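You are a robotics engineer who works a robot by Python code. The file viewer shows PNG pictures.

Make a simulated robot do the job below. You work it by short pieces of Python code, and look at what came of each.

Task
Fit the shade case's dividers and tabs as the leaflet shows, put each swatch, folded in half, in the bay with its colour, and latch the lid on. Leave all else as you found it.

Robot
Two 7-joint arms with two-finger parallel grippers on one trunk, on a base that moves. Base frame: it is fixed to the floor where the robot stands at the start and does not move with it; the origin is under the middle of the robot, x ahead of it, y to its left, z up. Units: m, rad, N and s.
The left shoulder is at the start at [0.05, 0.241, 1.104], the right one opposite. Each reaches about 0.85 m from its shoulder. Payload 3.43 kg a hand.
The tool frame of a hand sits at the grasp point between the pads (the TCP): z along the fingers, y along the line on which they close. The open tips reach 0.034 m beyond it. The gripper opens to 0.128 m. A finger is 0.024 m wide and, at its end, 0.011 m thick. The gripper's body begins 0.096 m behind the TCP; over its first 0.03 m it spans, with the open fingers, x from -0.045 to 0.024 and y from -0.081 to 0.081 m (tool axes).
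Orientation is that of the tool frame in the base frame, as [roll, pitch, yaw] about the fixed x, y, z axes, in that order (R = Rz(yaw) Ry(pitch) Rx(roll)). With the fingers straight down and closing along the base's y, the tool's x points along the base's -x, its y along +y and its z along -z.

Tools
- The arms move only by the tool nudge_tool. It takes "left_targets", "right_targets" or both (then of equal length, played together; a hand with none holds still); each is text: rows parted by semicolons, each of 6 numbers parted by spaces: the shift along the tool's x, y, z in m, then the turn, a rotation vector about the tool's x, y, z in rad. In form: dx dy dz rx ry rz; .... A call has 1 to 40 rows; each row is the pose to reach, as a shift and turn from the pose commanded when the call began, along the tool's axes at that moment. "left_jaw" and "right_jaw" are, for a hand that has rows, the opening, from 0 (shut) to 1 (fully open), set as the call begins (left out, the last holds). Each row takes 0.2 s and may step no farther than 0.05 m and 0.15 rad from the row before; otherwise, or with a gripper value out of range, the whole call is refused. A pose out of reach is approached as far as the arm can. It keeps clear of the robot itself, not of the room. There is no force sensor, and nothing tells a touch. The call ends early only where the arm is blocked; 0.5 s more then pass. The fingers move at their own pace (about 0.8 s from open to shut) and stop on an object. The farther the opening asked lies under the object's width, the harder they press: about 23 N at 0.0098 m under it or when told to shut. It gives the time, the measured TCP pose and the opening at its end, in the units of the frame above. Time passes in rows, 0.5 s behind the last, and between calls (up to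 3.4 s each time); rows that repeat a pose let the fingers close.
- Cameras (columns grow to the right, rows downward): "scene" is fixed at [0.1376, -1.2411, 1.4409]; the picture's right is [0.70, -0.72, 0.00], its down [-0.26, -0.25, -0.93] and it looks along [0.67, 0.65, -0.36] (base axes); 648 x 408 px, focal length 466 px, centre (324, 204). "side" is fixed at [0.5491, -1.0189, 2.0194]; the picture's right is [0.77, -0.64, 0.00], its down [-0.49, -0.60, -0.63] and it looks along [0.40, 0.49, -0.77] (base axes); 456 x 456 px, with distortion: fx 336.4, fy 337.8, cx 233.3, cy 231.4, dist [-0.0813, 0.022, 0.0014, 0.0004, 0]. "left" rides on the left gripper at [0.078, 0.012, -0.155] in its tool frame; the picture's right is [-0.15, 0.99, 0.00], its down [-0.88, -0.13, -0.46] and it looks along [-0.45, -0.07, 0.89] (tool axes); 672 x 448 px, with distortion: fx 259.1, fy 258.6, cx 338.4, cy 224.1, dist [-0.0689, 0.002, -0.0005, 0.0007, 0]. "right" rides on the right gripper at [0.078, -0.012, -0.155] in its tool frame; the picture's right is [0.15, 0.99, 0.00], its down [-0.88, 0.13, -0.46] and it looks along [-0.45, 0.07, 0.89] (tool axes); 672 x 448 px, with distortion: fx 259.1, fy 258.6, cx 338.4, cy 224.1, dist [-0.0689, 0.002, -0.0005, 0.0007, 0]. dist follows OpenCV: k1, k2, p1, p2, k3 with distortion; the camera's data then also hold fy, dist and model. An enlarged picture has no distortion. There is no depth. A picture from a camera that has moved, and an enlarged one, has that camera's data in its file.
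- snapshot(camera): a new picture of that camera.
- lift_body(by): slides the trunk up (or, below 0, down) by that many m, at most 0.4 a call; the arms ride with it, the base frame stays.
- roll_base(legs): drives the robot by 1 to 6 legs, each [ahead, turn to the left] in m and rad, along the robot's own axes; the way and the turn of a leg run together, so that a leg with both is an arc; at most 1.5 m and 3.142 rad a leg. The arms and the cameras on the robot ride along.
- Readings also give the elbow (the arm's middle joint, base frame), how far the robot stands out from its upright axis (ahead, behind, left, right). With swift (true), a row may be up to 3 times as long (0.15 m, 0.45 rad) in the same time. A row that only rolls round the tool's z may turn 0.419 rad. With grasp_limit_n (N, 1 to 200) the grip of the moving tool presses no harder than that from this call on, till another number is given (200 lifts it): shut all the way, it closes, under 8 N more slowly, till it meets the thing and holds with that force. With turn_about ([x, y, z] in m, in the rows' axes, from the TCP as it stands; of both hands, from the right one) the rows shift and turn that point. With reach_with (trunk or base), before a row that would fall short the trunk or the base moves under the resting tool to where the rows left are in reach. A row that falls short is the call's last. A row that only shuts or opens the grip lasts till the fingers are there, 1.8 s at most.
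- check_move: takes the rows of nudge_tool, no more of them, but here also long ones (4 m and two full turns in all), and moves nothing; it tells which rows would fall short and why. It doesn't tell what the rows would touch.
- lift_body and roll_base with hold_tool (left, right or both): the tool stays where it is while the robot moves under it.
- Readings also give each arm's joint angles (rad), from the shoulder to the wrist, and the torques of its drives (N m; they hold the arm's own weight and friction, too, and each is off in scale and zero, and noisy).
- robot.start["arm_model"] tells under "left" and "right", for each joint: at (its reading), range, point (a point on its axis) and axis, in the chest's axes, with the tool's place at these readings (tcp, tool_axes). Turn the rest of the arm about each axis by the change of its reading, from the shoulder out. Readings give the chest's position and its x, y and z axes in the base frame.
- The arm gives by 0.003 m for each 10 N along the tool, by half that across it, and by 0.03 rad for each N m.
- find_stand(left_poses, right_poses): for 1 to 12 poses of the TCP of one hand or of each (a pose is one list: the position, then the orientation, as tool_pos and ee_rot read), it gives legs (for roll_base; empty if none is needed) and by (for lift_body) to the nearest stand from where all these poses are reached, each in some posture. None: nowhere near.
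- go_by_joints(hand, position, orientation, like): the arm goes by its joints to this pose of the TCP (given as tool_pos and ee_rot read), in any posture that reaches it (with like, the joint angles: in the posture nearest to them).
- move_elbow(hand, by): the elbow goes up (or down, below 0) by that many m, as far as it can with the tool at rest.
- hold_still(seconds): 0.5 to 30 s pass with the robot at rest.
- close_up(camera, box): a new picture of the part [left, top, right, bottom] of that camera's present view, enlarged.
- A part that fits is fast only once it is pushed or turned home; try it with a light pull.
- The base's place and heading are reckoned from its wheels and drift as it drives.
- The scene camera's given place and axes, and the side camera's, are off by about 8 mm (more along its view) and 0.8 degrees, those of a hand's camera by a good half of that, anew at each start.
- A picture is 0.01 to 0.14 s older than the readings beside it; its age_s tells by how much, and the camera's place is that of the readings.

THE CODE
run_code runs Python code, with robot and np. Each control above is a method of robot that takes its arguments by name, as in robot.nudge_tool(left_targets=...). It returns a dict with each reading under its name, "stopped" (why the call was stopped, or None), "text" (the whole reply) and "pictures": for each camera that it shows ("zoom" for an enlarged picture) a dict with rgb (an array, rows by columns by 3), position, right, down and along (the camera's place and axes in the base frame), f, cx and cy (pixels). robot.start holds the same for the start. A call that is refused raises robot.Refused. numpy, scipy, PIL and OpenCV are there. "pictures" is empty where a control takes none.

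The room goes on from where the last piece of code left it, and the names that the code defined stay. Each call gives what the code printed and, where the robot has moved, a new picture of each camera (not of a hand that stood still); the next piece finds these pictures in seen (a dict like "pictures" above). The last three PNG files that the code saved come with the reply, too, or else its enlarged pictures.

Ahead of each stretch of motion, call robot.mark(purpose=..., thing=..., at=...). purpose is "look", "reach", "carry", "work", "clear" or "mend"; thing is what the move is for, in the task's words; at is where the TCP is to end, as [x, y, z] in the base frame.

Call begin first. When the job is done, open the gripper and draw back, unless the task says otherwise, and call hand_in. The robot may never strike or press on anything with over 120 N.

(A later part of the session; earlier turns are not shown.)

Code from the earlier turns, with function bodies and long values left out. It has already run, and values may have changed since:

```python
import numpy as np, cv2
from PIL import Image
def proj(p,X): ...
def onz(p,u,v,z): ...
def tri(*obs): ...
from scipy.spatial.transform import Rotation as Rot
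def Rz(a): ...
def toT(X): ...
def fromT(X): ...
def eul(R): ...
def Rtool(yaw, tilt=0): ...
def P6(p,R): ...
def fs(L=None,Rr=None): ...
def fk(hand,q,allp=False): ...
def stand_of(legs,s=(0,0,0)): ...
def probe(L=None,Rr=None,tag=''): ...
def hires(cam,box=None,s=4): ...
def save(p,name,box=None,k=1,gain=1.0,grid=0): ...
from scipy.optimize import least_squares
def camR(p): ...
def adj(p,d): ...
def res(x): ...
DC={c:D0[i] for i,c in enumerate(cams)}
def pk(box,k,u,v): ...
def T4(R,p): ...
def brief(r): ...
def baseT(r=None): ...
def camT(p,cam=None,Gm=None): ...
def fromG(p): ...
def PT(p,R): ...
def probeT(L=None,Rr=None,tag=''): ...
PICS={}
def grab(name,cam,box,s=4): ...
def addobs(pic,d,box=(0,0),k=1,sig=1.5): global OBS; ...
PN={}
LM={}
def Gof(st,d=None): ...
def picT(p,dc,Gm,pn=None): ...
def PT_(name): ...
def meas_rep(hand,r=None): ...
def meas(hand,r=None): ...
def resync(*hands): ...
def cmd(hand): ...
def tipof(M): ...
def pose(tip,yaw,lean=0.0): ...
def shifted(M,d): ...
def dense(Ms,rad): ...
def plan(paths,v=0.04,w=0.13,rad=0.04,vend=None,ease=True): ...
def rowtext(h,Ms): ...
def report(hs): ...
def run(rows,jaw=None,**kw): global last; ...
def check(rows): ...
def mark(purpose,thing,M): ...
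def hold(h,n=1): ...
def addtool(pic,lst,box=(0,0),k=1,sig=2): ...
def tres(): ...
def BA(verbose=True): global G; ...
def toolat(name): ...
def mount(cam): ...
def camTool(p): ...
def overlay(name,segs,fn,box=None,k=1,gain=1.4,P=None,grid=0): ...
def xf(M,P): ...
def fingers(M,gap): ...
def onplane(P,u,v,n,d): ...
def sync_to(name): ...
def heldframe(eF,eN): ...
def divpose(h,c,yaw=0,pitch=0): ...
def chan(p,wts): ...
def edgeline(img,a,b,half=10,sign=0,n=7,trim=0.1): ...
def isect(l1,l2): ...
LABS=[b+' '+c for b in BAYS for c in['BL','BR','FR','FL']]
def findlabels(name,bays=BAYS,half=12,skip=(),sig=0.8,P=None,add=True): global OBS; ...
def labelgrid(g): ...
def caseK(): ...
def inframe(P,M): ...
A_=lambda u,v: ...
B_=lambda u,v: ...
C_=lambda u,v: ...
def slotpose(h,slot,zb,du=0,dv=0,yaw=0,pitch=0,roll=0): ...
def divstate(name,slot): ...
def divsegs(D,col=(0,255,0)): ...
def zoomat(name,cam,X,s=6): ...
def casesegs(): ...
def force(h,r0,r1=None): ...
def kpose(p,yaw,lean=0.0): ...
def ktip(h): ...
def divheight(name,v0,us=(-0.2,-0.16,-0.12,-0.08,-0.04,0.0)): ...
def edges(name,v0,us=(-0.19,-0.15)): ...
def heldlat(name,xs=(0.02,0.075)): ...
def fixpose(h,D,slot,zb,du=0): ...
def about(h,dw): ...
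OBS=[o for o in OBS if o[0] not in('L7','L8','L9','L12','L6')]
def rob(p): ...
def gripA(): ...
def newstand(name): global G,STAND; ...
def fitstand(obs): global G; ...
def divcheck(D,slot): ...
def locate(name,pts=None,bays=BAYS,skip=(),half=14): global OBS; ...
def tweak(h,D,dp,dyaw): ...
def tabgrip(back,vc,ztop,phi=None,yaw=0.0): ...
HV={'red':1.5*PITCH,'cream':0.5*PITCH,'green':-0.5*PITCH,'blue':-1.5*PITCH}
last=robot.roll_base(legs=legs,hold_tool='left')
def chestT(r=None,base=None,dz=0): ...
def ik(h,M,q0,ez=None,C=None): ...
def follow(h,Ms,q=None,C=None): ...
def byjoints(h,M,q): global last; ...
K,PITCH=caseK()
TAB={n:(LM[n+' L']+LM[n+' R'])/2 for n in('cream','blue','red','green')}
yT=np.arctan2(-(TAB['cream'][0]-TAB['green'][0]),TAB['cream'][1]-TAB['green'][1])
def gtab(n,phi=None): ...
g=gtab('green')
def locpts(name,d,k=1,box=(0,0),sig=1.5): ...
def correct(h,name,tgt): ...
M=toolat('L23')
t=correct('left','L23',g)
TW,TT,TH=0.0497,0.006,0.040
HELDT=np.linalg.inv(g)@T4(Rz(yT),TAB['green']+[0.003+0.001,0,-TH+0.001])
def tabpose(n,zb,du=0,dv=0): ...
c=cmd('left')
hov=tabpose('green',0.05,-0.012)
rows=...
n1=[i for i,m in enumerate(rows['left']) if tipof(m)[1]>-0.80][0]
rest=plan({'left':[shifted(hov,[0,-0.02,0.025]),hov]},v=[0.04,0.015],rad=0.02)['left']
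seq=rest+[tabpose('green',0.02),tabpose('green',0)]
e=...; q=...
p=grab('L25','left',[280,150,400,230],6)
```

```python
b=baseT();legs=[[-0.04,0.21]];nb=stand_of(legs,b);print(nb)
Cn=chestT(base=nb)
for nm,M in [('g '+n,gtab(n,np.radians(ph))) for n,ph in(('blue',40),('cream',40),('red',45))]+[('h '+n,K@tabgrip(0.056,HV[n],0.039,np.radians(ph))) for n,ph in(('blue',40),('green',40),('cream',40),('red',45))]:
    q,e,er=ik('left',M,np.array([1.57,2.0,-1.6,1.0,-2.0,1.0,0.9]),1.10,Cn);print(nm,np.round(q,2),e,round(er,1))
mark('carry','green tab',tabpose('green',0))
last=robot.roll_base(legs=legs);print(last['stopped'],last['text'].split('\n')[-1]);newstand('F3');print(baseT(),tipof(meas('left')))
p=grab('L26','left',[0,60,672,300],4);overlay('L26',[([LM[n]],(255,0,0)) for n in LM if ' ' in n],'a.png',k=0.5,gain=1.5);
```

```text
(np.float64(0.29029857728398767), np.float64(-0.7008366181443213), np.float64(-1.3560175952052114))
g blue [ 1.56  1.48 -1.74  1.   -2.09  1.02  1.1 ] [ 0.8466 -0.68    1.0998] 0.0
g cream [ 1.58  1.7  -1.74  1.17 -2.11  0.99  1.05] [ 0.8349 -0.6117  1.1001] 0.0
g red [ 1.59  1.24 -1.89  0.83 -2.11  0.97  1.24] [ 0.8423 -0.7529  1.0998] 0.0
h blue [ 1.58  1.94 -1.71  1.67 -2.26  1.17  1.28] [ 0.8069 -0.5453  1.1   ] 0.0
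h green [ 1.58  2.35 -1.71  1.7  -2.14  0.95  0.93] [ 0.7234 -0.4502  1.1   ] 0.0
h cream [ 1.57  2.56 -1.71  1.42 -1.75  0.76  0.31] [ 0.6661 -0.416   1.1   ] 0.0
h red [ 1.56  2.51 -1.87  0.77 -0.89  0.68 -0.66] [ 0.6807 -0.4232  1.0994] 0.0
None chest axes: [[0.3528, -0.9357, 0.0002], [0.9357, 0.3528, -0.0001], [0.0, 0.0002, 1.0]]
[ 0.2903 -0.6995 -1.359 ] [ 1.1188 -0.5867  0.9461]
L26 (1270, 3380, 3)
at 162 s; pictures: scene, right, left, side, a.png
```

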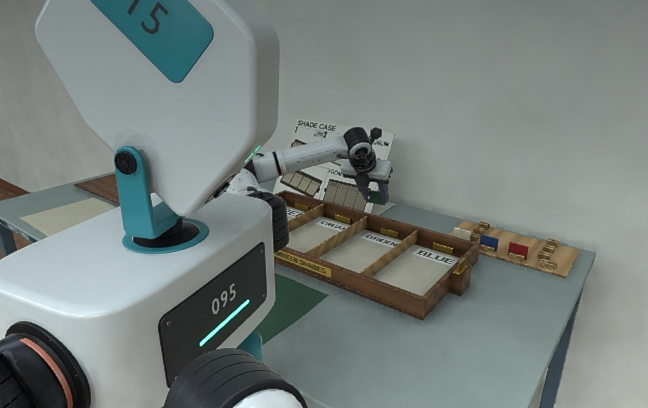

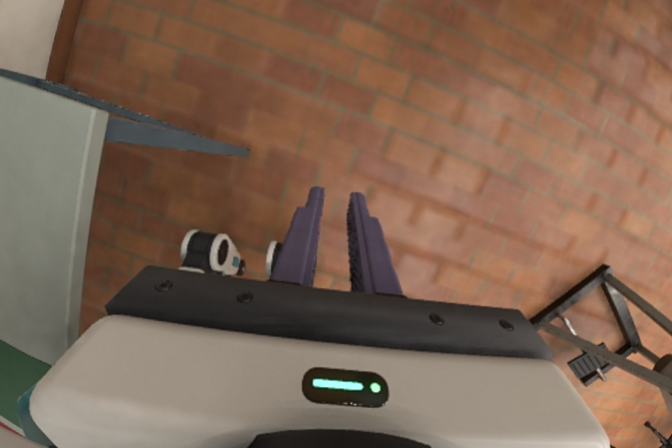

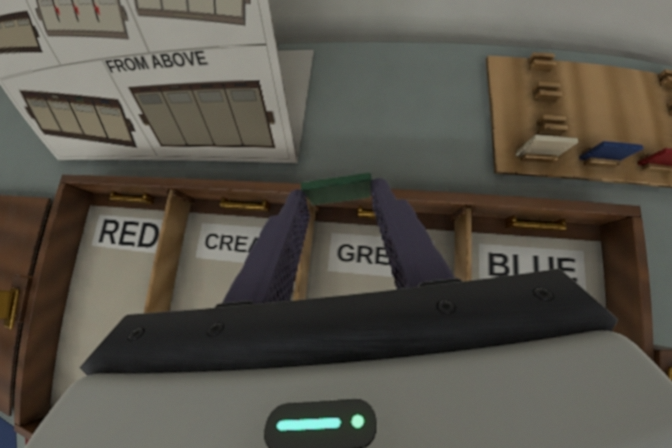

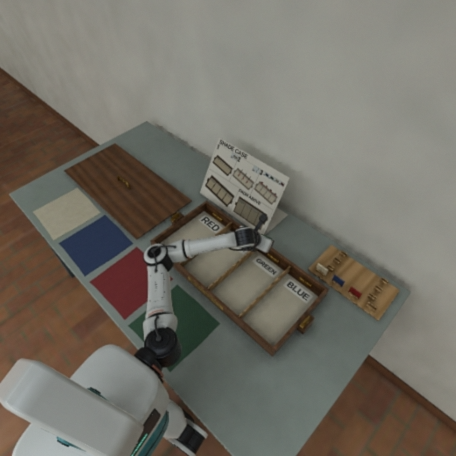

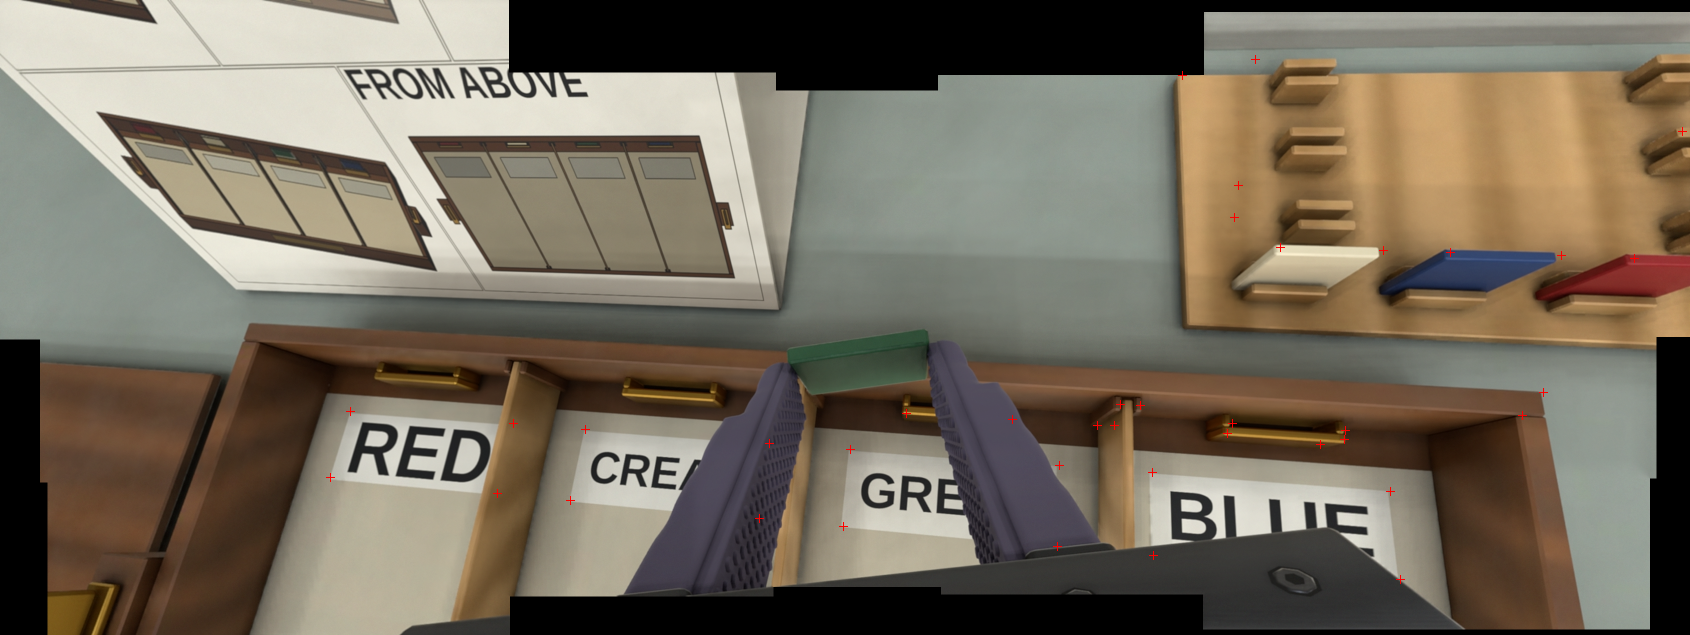

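```python
addobs('L26',{'RED BL':(346,414),'RED FL':(329,477),'CREAM BL':(581,432),'CREAM FL':(570,501),'GREEN BL':(846,452),'GREEN FL':(842,527),'BLUE BL':(1148,474),'BLUE BR':(1387,493),'cream L':(1277,249),'cream R':(1378,252),'blue L':(1447,253),'blue R':(1554,256),'rack BL':(1179,76),'outer BR':(1541,394)},k=0.5,sig=2)
findlabels('L26',half=10)
BA();K,PITCH=caseK();sync_to('L26')
def fittab(name,pts_,box=(0,0),k=1,free=False):
    """pts_: back-top L,R; front-top L,R; front-bottom L,R"""
    q=adj(camTool(PICS[name]),DC['left']);uv=np.array([pk(box,k,*x) for x in pts_]);w=TW/2-0.001
    def f(x):
        tt,h=(x[6],x[7]) if free else (TT,TH)
        X=np.array([[0,w,h-.001],[0,-w,h-.001],[-tt,w,h-.001],[-tt,-w,h-.001],[-tt,w,.001],[-tt,-w,.001]])
        M=HELDT@T4(np.eye(3),[0,0,0.03])@T4(Rot.from_rotvec(x[3:6]).as_matrix(),x[:3])@T4(np.eye(3),[0,0,-0.03]);f.M=M
        return np.r_[((proj(q,xf(M,X))-uv)/[2.5,1.2]).ravel(),x[:3]/[.002,.001,.0007],x[3:6]/[.02,.1,.03],(x[6]-TT)/.001,(x[7]-TH)/.001]
    s=least_squares(f,np.r_[np.zeros(6),TT,TH],x_scale=0.001);f(s.x);print('tab',np.round(1000*s.x,1),'res',np.round(s.fun[:12],1));return f.M
Ht=fittab('L25',[(205,297),(815,212),(212,368),(824,281),(303,506),(815,437)],k=1.5,free=True)
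print('corner in tab frame',xf(np.linalg.inv(Ht),[0.012,0,0.034]))
PK=inframe(PT_('L4'),K);B_=lambda u,v:pk([2400,280],1.6,u,v)
for nm,uv in [('post L out',B_(107,560)),('post L in',B_(137,560)),('post R in',B_(563,480)),('post R out',B_(595,480)),('plate back',B_(350,561)),('plate front',B_(350,603)),('wall',B_(120,537))]: print(nm,onz(PK,*uv,0.0157))
```

```text
L26 {'RED BL': [-1.7, 3.4], 'RED BR': [3.3, 2.8], 'RED FR': [-4.9, 1.9], 'RED FL': [-1.7, 3.3], 'CREAM BL': [-2.9, 2.6], 'CREAM BR': [-8.1, 1.3], 'CREAM FR': [1.3, -5.1], 'CREAM FL': [-3.1, 4.4], 'GREEN BL': [-3.1, 1.1], 'GREEN BR': [-3.0, 2.3], 'GREEN FR': [3.7, 1.1], 'GREEN FL': [-4.2, 1.5], 'BLUE BL': [-6.0, 0.5], 'BLUE BR': [-6.4, -0.7], 'BLUE FR': [-3.2, 0.4], 'BLUE FL': [-3.1, -4.9]}
rms 0.682446224148352 bad [('L26', 'RED BR', array([-6.9, -0.2])), ('L26', 'RED FR', array([3.2, 0.9])), ('L26', 'CREAM BR', array([6.5, 0.6])), ('L26', 'CREAM FR', array([-5. ,  8.4])), ('L26', 'GREEN FR', array([-8.9, -0.6])), ('L26', 'BLUE FL', array([-0.6,  6.4]))]
scene [-0.0002 -0.0045  0.0169 -0.0137  0.0074  0.0023]
side [ 0.0011 -0.0027 -0.0115  0.0001 -0.0037 -0.0039]
right [ 0.0017  0.0017 -0.0072  0.0049  0.0004 -0.0065]
left [-0.0009  0.0028  0.0062  0.0001 -0.0017 -0.005 ]
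F1 [ 0.0144 -0.0052  0.0001 -0.0003  0.     -0.0263]
F2 [ 0.0061 -0.0014  0.0001 -0.0001 -0.0001 -0.0326]
F3 [ 0.0075 -0.0012  0.0001  0.     -0.0002 -0.0343]
R1 [-0.0127  0.0013 -0.     -0.      0.0001 -0.0137]
R2 [-0.0124  0.0001  0.0001  0.     -0.0001 -0.0089]
pn L19 [ 0.5949  0.9884 -0.3271  1.4271 -0.0077  1.1709]
pn L20 [ 0.7657 -0.4137 -0.1032  0.9569  0.2435 -0.6339]
pn L21 [-0.0208 -0.1001 -0.1971  0.0192  0.2121  0.0124]
pn L22 [-0.004  -0.402   0.039  -0.6259 -0.6271  0.4379]
pn L23 [ 0.0255  0.5361  0.2844  1.4338  1.2854 -0.8222]
pn L26 [ 0.0008 -0.0001  0.0549  0.1351 -1.9141 -0.0276]
tab [-0.7  0.1  0.4 -0.1 -7.   3.   5.8 40.4] res [ 0.4  0.3 -0.4 -0.4  0.1 -0.4 -0.   0.4  0.6 -0.1 -0.7  0.1]
corner in tab frame [[-0.0004 -0.0001  0.0276]]
post L out [ 0.0529 -0.2263  0.0157]
post L in [ 0.0523 -0.2298  0.0157]
post R in [ 0.0526 -0.281   0.0157]
post R out [ 0.0519 -0.2847  0.0157]
plate back [ 0.0479 -0.2551  0.0157]
plate front [ 0.0433 -0.2545  0.0157]
wall [ 0.0552 -0.2282  0.0157]
at 162 s; pictures: none, as the robot has not moved
```

```python
OBS=[o for o in OBS if not(o[0]=='L26' and o[1] in('RED BR','RED FR','CREAM BR','CREAM FR','GREEN FR','GREEN BR','BLUE FL','BLUE FR'))]
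BA(False);K,PITCH=caseK();sync_to('L26');HELDT=Ht
HV={'red':1.5*PITCH,'cream':0.5*PITCH,'green':-0.5*PITCH,'blue':-1.5*PITCH}
def tabstate(name,n):
    D=np.linalg.inv(K)@toolat(name)@HELDT
    print('tab bottom: du %.1f dv %.1f z %.1f mm'%(1000*(D[0,3]-0.0554),1000*(D[1,3]-HV[n]),1000*D[2,3]),'rpy',np.round(1000*eul(D[:3,:3]),1));return D
def holdersegs(n):
    v=HV[n];return [(xf(K,[[0.0554,v+.0256,.0157],[0.0479,v+.0256,.0157],[0.0479,v-.0256,.0157],[0.0554,v-.0256,.0157]]),(255,0,255)),(xf(K,[[0.0554,v+.06,0.0422],[0.0554,v-.06,0.0422]]),(255,255,0)),(xf(K,[[0.0554,v+.07,-.0005],[0.0554,v-.07,-.0005]]),(255,255,0))]
def tabsegs(D):
    w=TW/2;return [(xf(K@D,[[-TT,w,TH],[-TT,w,0],[-TT,-w,0],[-TT,-w,TH],[0,-w,TH],[0,w,TH],[-TT,w,TH]]),(0,255,255))]
run(plan({'left':[tabpose('green',0.06,-0.006),tabpose('green',0.024,-0.003)]},v=[0.025,0.012],w=0.07,rad=0.012))
p=grab('L27','left',[0,130,672,330],5)
overlay('L27',[([LM[n]],(255,0,0)) for n in LABS]+holdersegs('green'),'a.png',k=0.42,gain=1.6);
```

```text
rows 8 t 164.2 stopped None ["left joints allow a turn about the tool's z of: [5.585, -2.793]"]
left tip [ 1.1325 -0.629   0.8761] err [-0.1213 -0.588  -0.723 ] rot [ 0.3797 -3.0323 -1.1162] gap 0.0488 
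   q [1.719, 2.368, -1.641, 1.71, -2.154, 1.107, 0.808] elbow [ 0.7176 -0.4503  1.0716] 
   tq [-5.49, -2.61, 6.31, -0.02, -0.48, -0.82, 0.01]
L27 (1319, 4059, 3)
at 164 s; pictures: scene, left, side, a.png
```

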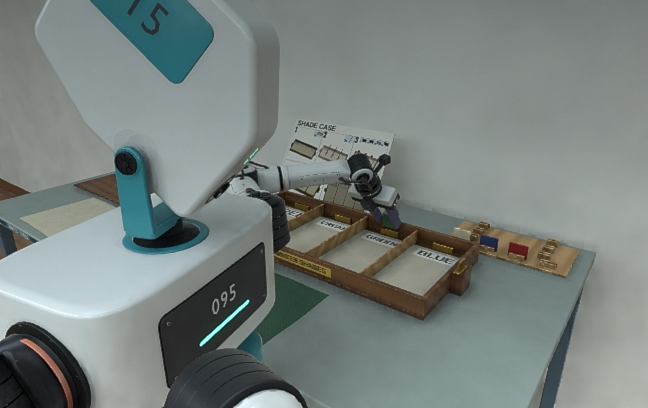

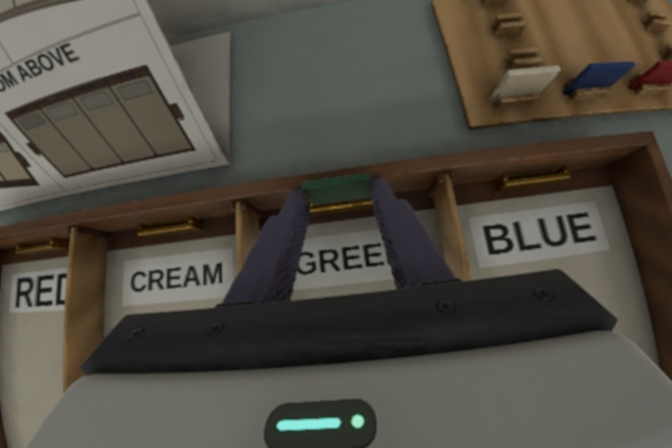

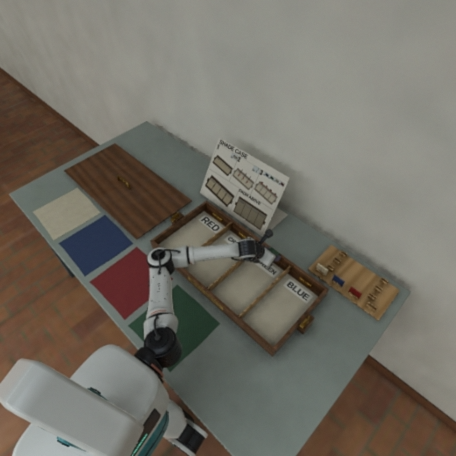

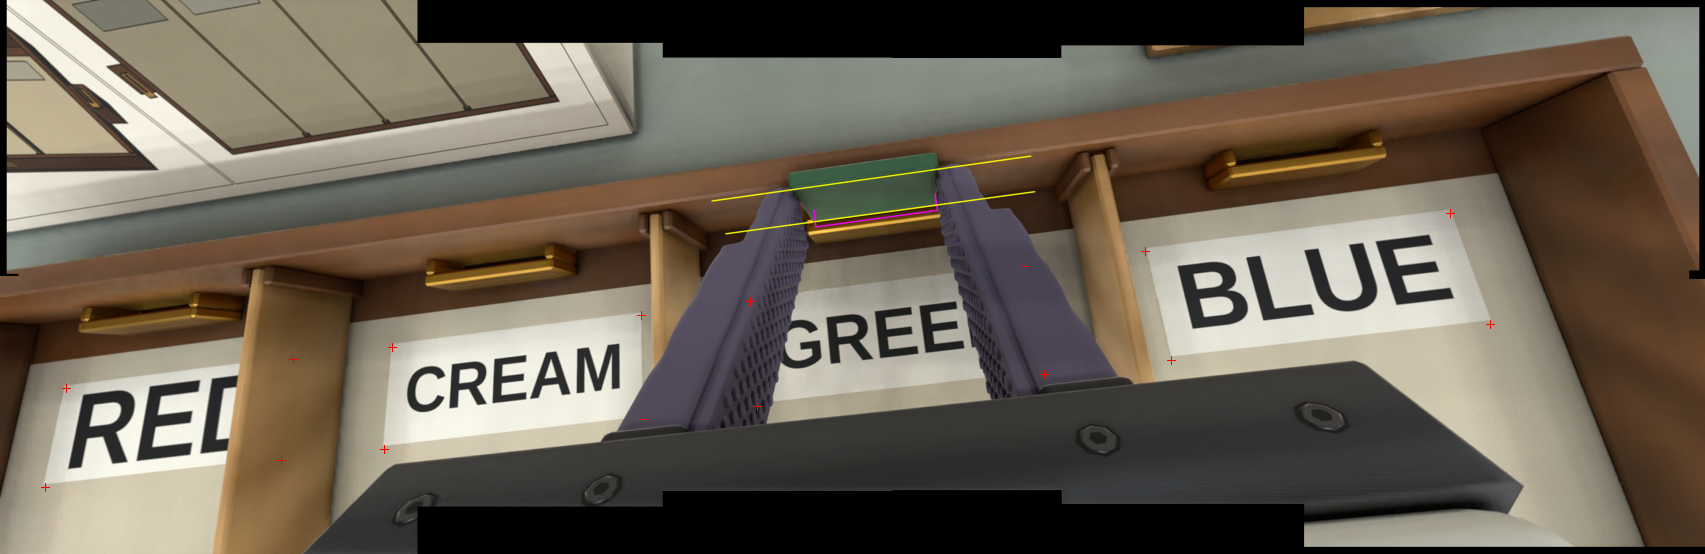

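```python
def only(*names): return tuple(n for n in LABS if n not in names)
SK={'green':only('RED BL','RED FL','CREAM BL','CREAM FL','CREAM BR','BLUE BL','BLUE BR','BLUE FL','BLUE FR')}
locate('L27',skip=SK['green'],half=18);D=tabstate('L27','green')
def tabview(name,n,D,fn='a.png'):
    uv=proj(PT_(name),xf(K,[0.05,HV[n],0.03]))[0]
    a_=overlay(name,holdersegs(n)+tabsegs(D),None,box=[uv[0]-270,uv[1]-140,uv[0]+270,uv[1]+140],k=2.2,gain=2.2);b_=overlay(name,[],None,box=[uv[0]-270,uv[1]-140,uv[0]+270,uv[1]+140],k=2.2,gain=2.2)
    Image.fromarray(np.vstack([a_,b_])).save(fn)
tabview('L27','green',D)
```

```text
L27 pn [-1.4  0.2 -0.6 -0.8  0.2  0.1] rms 0.20 9 corners
tab bottom: du -3.8 dv 0.5 z 23.4 mm rpy [ 0.7 -1.9 -0.1]
at 164 s; pictures: a.png
```

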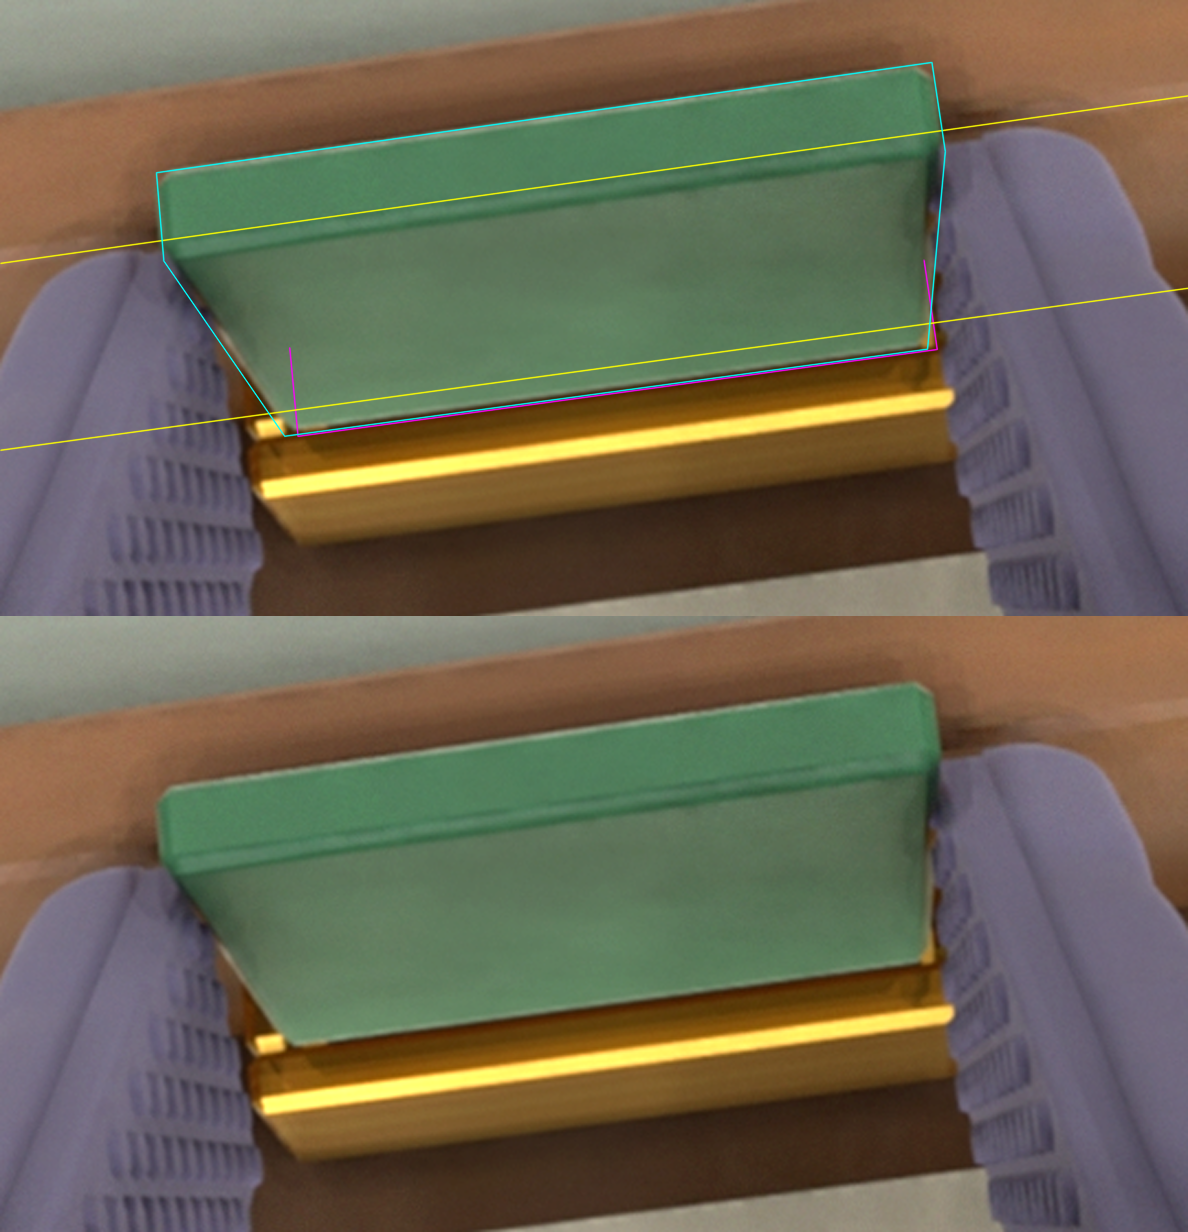

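```python
def tabfix(D,n,zb,du=-0.0004): return shifted(cmd('left'),K[:3,:3]@(np.array([0.0554+du,HV[n],zb])-D[:3,3]))
r1=last;t=tabfix(D,'green',0.0)
mark('work','green tab',t)
run({'left':[shifted(t,[-0.001,0,0.0225])]+[shifted(t,[0,0,z]) for z in(0.021,0.019,0.0165,0.0135,0.010)]});print('F',force('left',r1))
p=grab('L28','left',[0,130,672,330],5);locate('L28',skip=SK['green'],half=18);D=tabstate('L28','green');tabview('L28','green',D)
```

```text
rows 6 t 165.9 stopped None ["left joints allow a turn about the tool's z of: [5.585, -2.793]"]
left tip [ 1.1356 -0.6299  0.8622] err [-0.4172 -1.0384 -1.2445] rot [ 0.3824 -3.032   0.8838] gap 0.0488 
   q [1.728, 2.36, -1.681, 1.691, -2.169, 1.073, 0.824] elbow [ 0.722  -0.4519  1.0689] 
   tq [-5.45, -3.85, 6.53, -0.54, -0.73, -1.07, -0.02]
F [ 3.  -0.5 -1.1]
L28 (1319, 4059, 3)
L28 pn [-0.5  0.5  1.   1.4 -0.4  0.3] rms 0.15 9 corners
tab bottom: du -0.7 dv 0.1 z 10.6 mm rpy [ 0.7 -0.7  2.1]
at 166 s; pictures: scene, left, side, a.png
```

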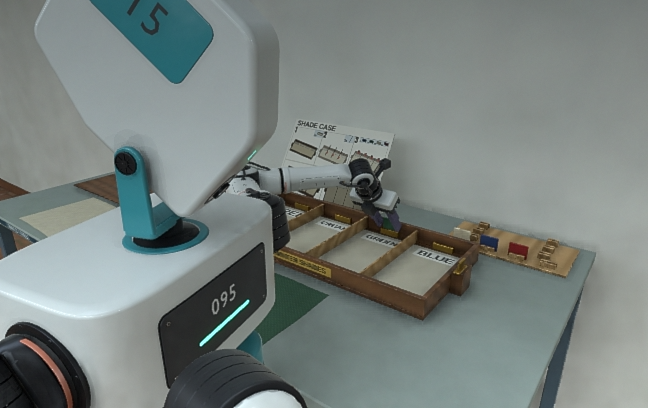

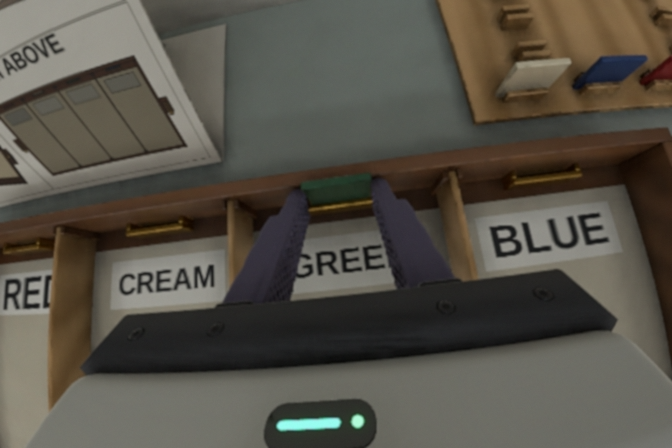

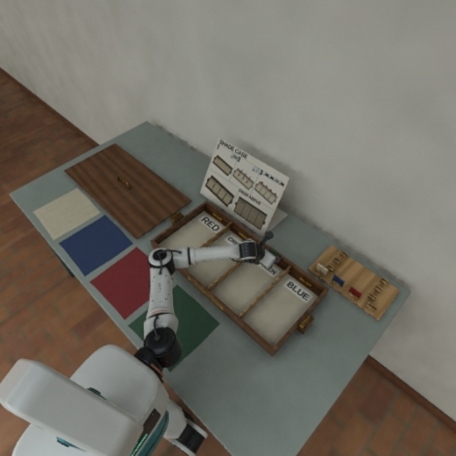

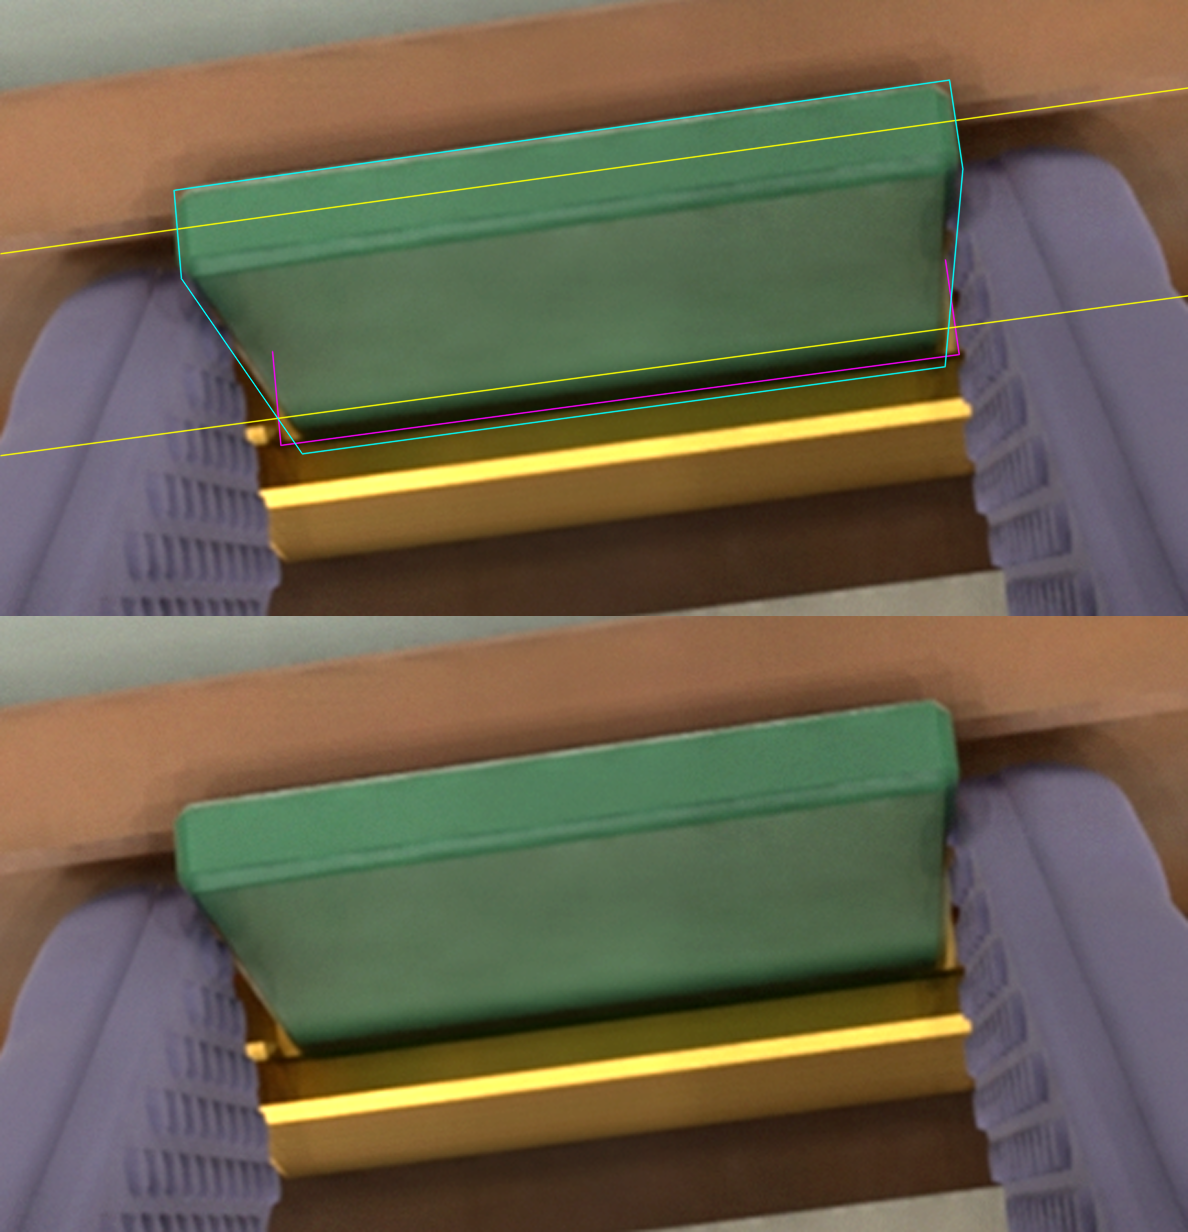

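```python
import time
names=['pose','kpose','shifted','tipof','rob','baseT','cmd','meas','ktip','resync','plan','run','hold','check','mark','byjoints','ik','follow','force','grab','save','overlay','locate','locpts','toolat','sync_to','correct','gtab','tabgrip','fittab','tabpose','tabstate','tabfix','tabview','only']
print(last['text'])
print(np.round(D,4)); print(np.round(t,4)); print(np.round(cmd('left'),4))
print(list(LM.keys()))
```

```text
time_s: 165.9
left_tool_pos: [1.1649, -0.4694, 0.888]
left_ee_rot: [-3.141, -0.694, 0.152]
left_finger_gap: 0.0488
left_joint angles: [1.728, 2.36, -1.681, 1.691, -2.169, 1.073, 0.824]
left_joint torques: [-5.45, -3.85, 6.53, -0.54, -0.73, -1.07, -0.02]
left_elbow: [0.7509, -0.3518, 1.0687]
right_tool_pos: [0.2797, -1.1245, 1.0116]
right_ee_rot: [-3.134, -0.26, -1.214]
right_finger_gap: 0.0201
right_joint angles: [2.152, 1.038, -1.737, 2.154, -1.37, 1.571, 1.107]
right_joint torques: [9.45, -2.37, 4.69, -2.06, -0.13, -0.05, 0.02]
right_elbow: [-0.0367, -1.0254, 1.1945]
left joints allow a turn about the tool's z of: [5.585, -2.793]
trunk travel left (down, up): [-0.275, 0.126]
robot x, y, heading: [0.3613, -0.6608, -1.211]
stands out: [0.457, 0.28, 0.858, 0.561]
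chest position: [0.36, -0.6632, 1.1009]
chest axes: [[0.3531, -0.9356, 0.0001], [0.9356, 0.3531, 0.0002], [-0.0002, 0.0, 1.0]]
[[ 1.     -0.0021 -0.0007  0.0547]
 [ 0.0021  1.     -0.0007 -0.085 ]
 [ 0.0007  0.0007  1.      0.0106]
 [ 0.      0.      0.      1.    ]]
[[ 0.7705  0.0016  0.6374  1.1142]
 [ 0.0011 -1.      0.0011 -0.629 ]
 [ 0.6374 -0.0001 -0.7705  0.8795]
 [ 0.      0.      0.      1.    ]]
[[ 0.7705  0.0016  0.6374  1.1142]
 [ 0.0011 -1.      0.0011 -0.629 ]
 [ 0.6374 -0.0001 -0.7705  0.8895]
 [ 0.      0.      0.      1.    ]]
['A L', 'A R', 'B L', 'B R', 'C L', 'C R', 'GREEN BL', 'GREEN BR', 'GREEN FL', 'GREEN FR', 'bBL', 'bBR', 'bFL', 'bFR', 'bar BR', 'bar FL', 'bar FR', 'blue L', 'blue R', 'blue hold BR', 'blue hold TL', 'blue hold TR', 'blue post L', 'blue post R', 'cBL', 'cBR', 'cFL', 'cFR', 'cream L', 'cream R', 'g block L', 'g block R', 'gBL', 'gBR', 'gFL', 'gFR', 'green L', 'green R', 'green hold TL', 'green hold TR', 'hold2 back L', 'hold2 back R', 'inner BR', 'inner FR', 'kBL', 'kFL', 'kFR', 'kFRb', 'lBL', 'lBR', 'lFL', 'lFR', 'latch fin B', 'latch fin F', 'outer BR', 'pB', 'pTL', 'pTR', 'post BR', 'post FR', 'post FR bot', 'rBL', 'rBR', 'rFL', 'rFR', 'rack BL', 'rack BR', 'rack FR', 'red L', 'red R', 'rib3 L bot', 'rib3 L top', 'rib3 R bot', 'rib3 R top', 'tBL', 'tBR', 'BLUE BL', 'BLUE FL', 'RED BL', 'RED BR', 'RED FR', 'RED FL', 'CREAM BL', 'CREAM BR', 'CREAM FR', 'CREAM FL', 'BLUE BR', 'BLUE FR']
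at 166 s; pictures: none, as the robot has not moved
```

```python
for cam in ['scene','side','left']:
    p=robot.snapshot(camera=cam)['pictures'][cam]
    save(p,cam+'.png',k=1.6,gain=1.3)
```

```text
at 166 s; pictures: scene.png, side.png, left.png
```

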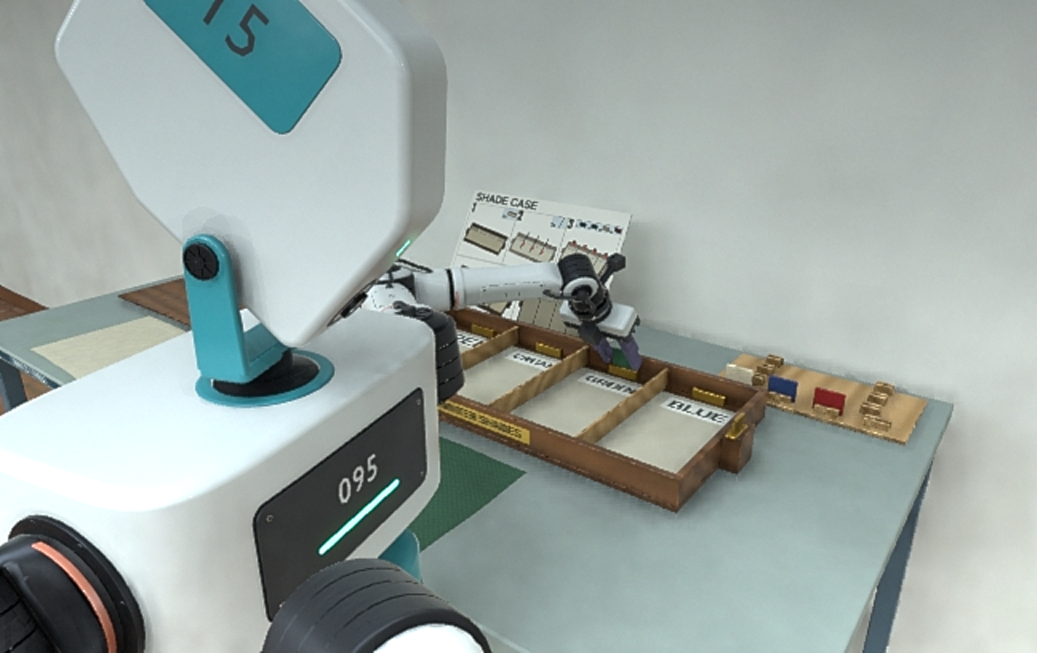

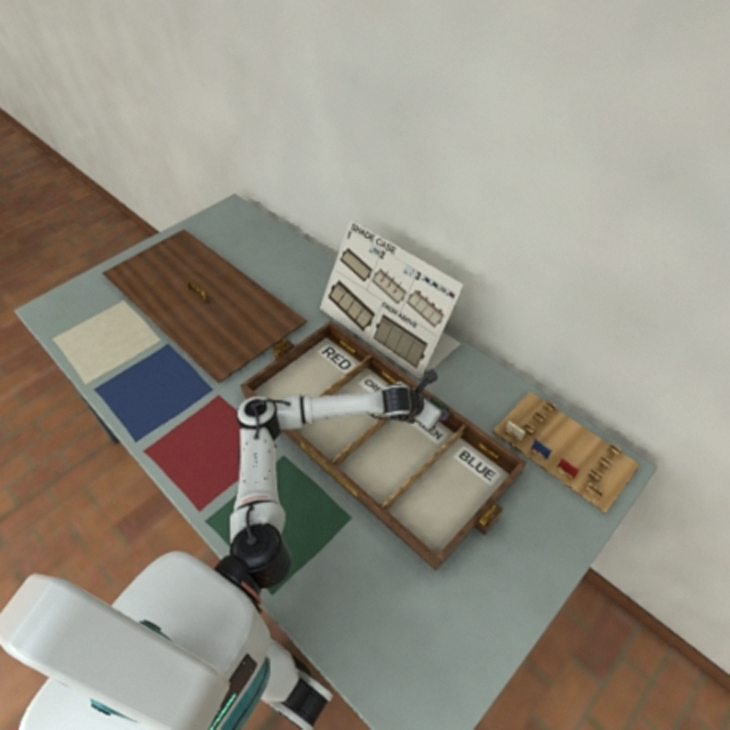

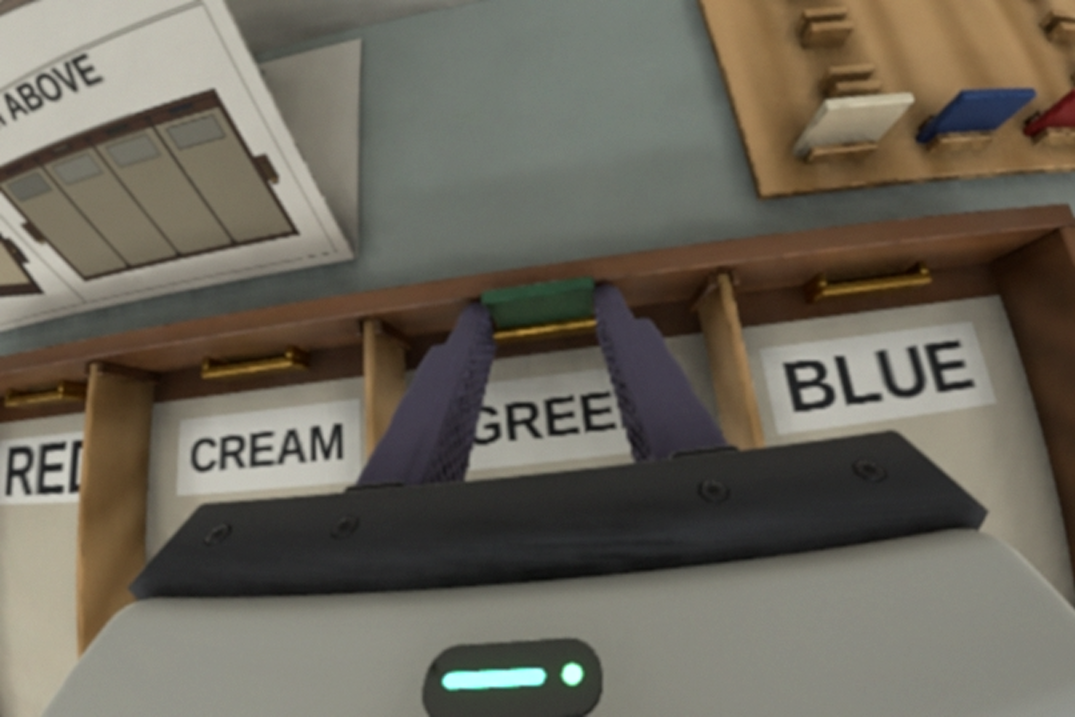

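```python
r1=last
tp=shifted(t,[0,0,-0.003])
mark('work','green tab',tp)
run(plan({'left':[tp]},v=0.005))
print('force',force('left',r1))
grab('L29','left',[0,130,672,330],5)
try:
    locate('L29',skip=only('CREAM BL','CREAM BR','CREAM FL','BLUE BL','BLUE BR','BLUE FL','BLUE FR'))
except Exception as e: print('err',e)
D=tabstate('L29','green'); tabview('L29','green',D)
```

```text
rows 5 t 167.1 stopped None ["left joints allow a turn about the tool's z of: [5.585, -2.793]"]
left tip [ 1.1358 -0.6288  0.852 ] err [-0.3502  0.0647  1.5556] rot [ 0.3889 -7.032   0.8843] gap 0.0488 
   q [1.737, 2.36, -1.719, 1.688, -2.19, 1.044, 0.841] elbow [ 0.7201 -0.4519  1.0678] 
   tq [-5.56, -2.72, 4.92, -0.93, -0.44, -0.76, 0.0]
force [ 0.7  0.5 -3.6]
L29 (1319, 4059, 3)
L29 pn [-0.1 -0.9 -0.6  0.2  0.8 -0.1] rms 0.20 7 corners
tab bottom: du -0.6 dv -0.3 z -0.4 mm rpy [ 1.2 -6.1  1.4]
at 167 s; pictures: scene, left, side, a.png
```

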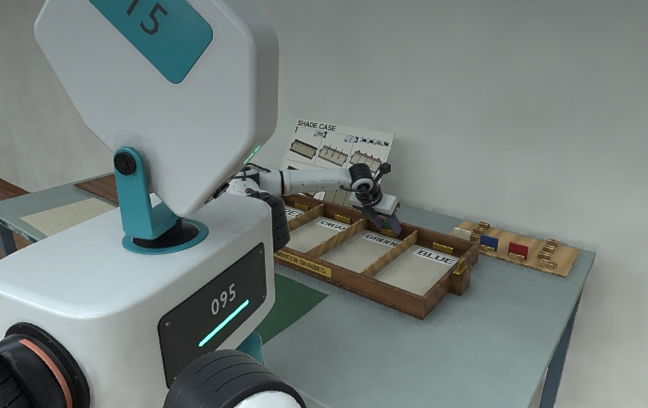

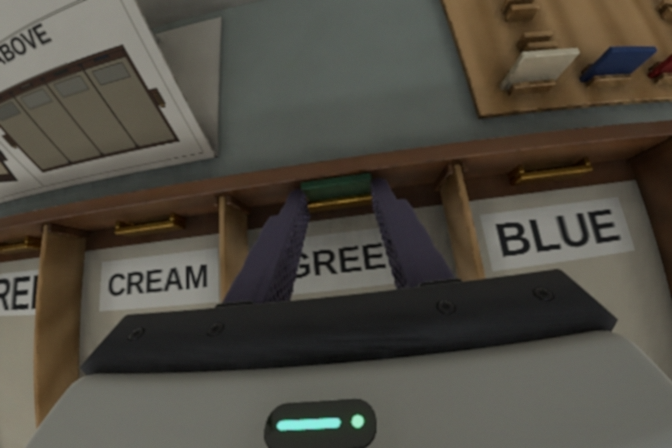

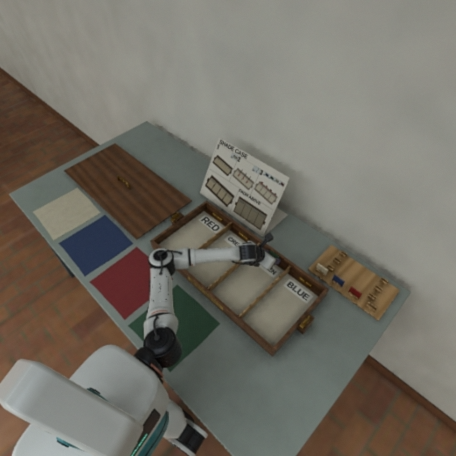

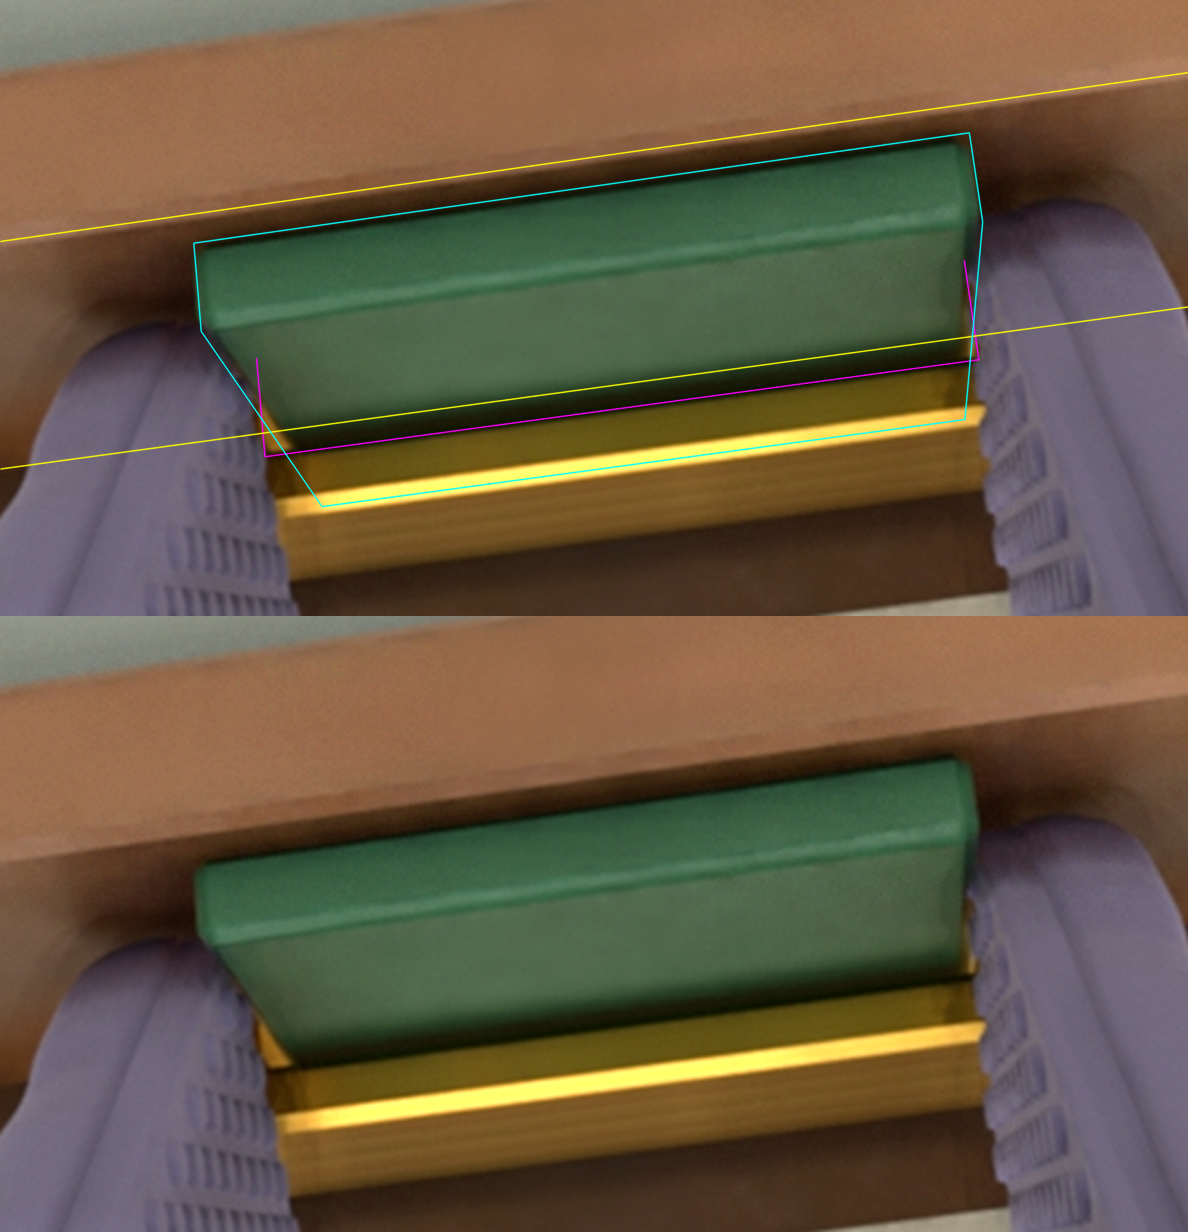

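```python
tp2=shifted(t,[0,0,-0.009])
mark('work','green tab',tp2)
run({'left':[shifted(t,[0,0,-0.006]),tp2,tp2]})
print('press force',force('left',r1)); rp=last
up=shifted(t,[0,0,0.005])
run({'left':[shifted(t,[0,0,-0.004]),shifted(t,[0,0,0.001]),up]})
print('pull force',force('left',r1))
grab('L30','left',[0,130,672,330],5)
locate('L30',skip=only('CREAM BL','CREAM BR','CREAM FL','BLUE BL','BLUE BR','BLUE FL','BLUE FR'))
D=tabstate('L30','green'); tabview('L30','green',D)
```

```text
rows 3 t 167.8 stopped None ["left joints allow a turn about the tool's z of: [5.585, -2.793]"]
left tip [ 1.1356 -0.6289  0.8519] err [-0.7606  0.0256  7.2555] rot [  1.9108 -16.0321  -0.8272] gap 0.0488 
   q [1.738, 2.363, -1.728, 1.693, -2.204, 1.033, 0.85] elbow [ 0.7182 -0.4515  1.0649] 
   tq [-6.01, -2.99, 2.1, -0.78, 0.54, -0.15, 0.0]
press force [-0.1 -0.7 -9.7]
rows 3 t 168.7 stopped None ["left joints allow a turn about the tool's z of: [5.585, -2.793]"]
left tip [ 1.1358 -0.6283  0.8579] err [-0.0488  0.7267 -0.4444] rot [-2.08    0.9626 -0.146 ] gap 0.0488 
   q [1.742, 2.36, -1.696, 1.686, -2.175, 1.068, 0.822] elbow [ 0.7191 -0.4538  1.0634] 
   tq [-5.45, -2.87, 7.02, -0.34, -1.0, -1.16, -0.08]
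pull force [-0.6  0.8  1.8]
L30 (1319, 4059, 3)
L30 pn [-2.  -0.1 -0.3  0.1  0.1 -0.7] rms 0.18 7 corners
tab bottom: du -0.8 dv 0.3 z 5.2 mm rpy [-1.1  1.2  2.1]
at 169 s; pictures: scene, left, side, a.png
```

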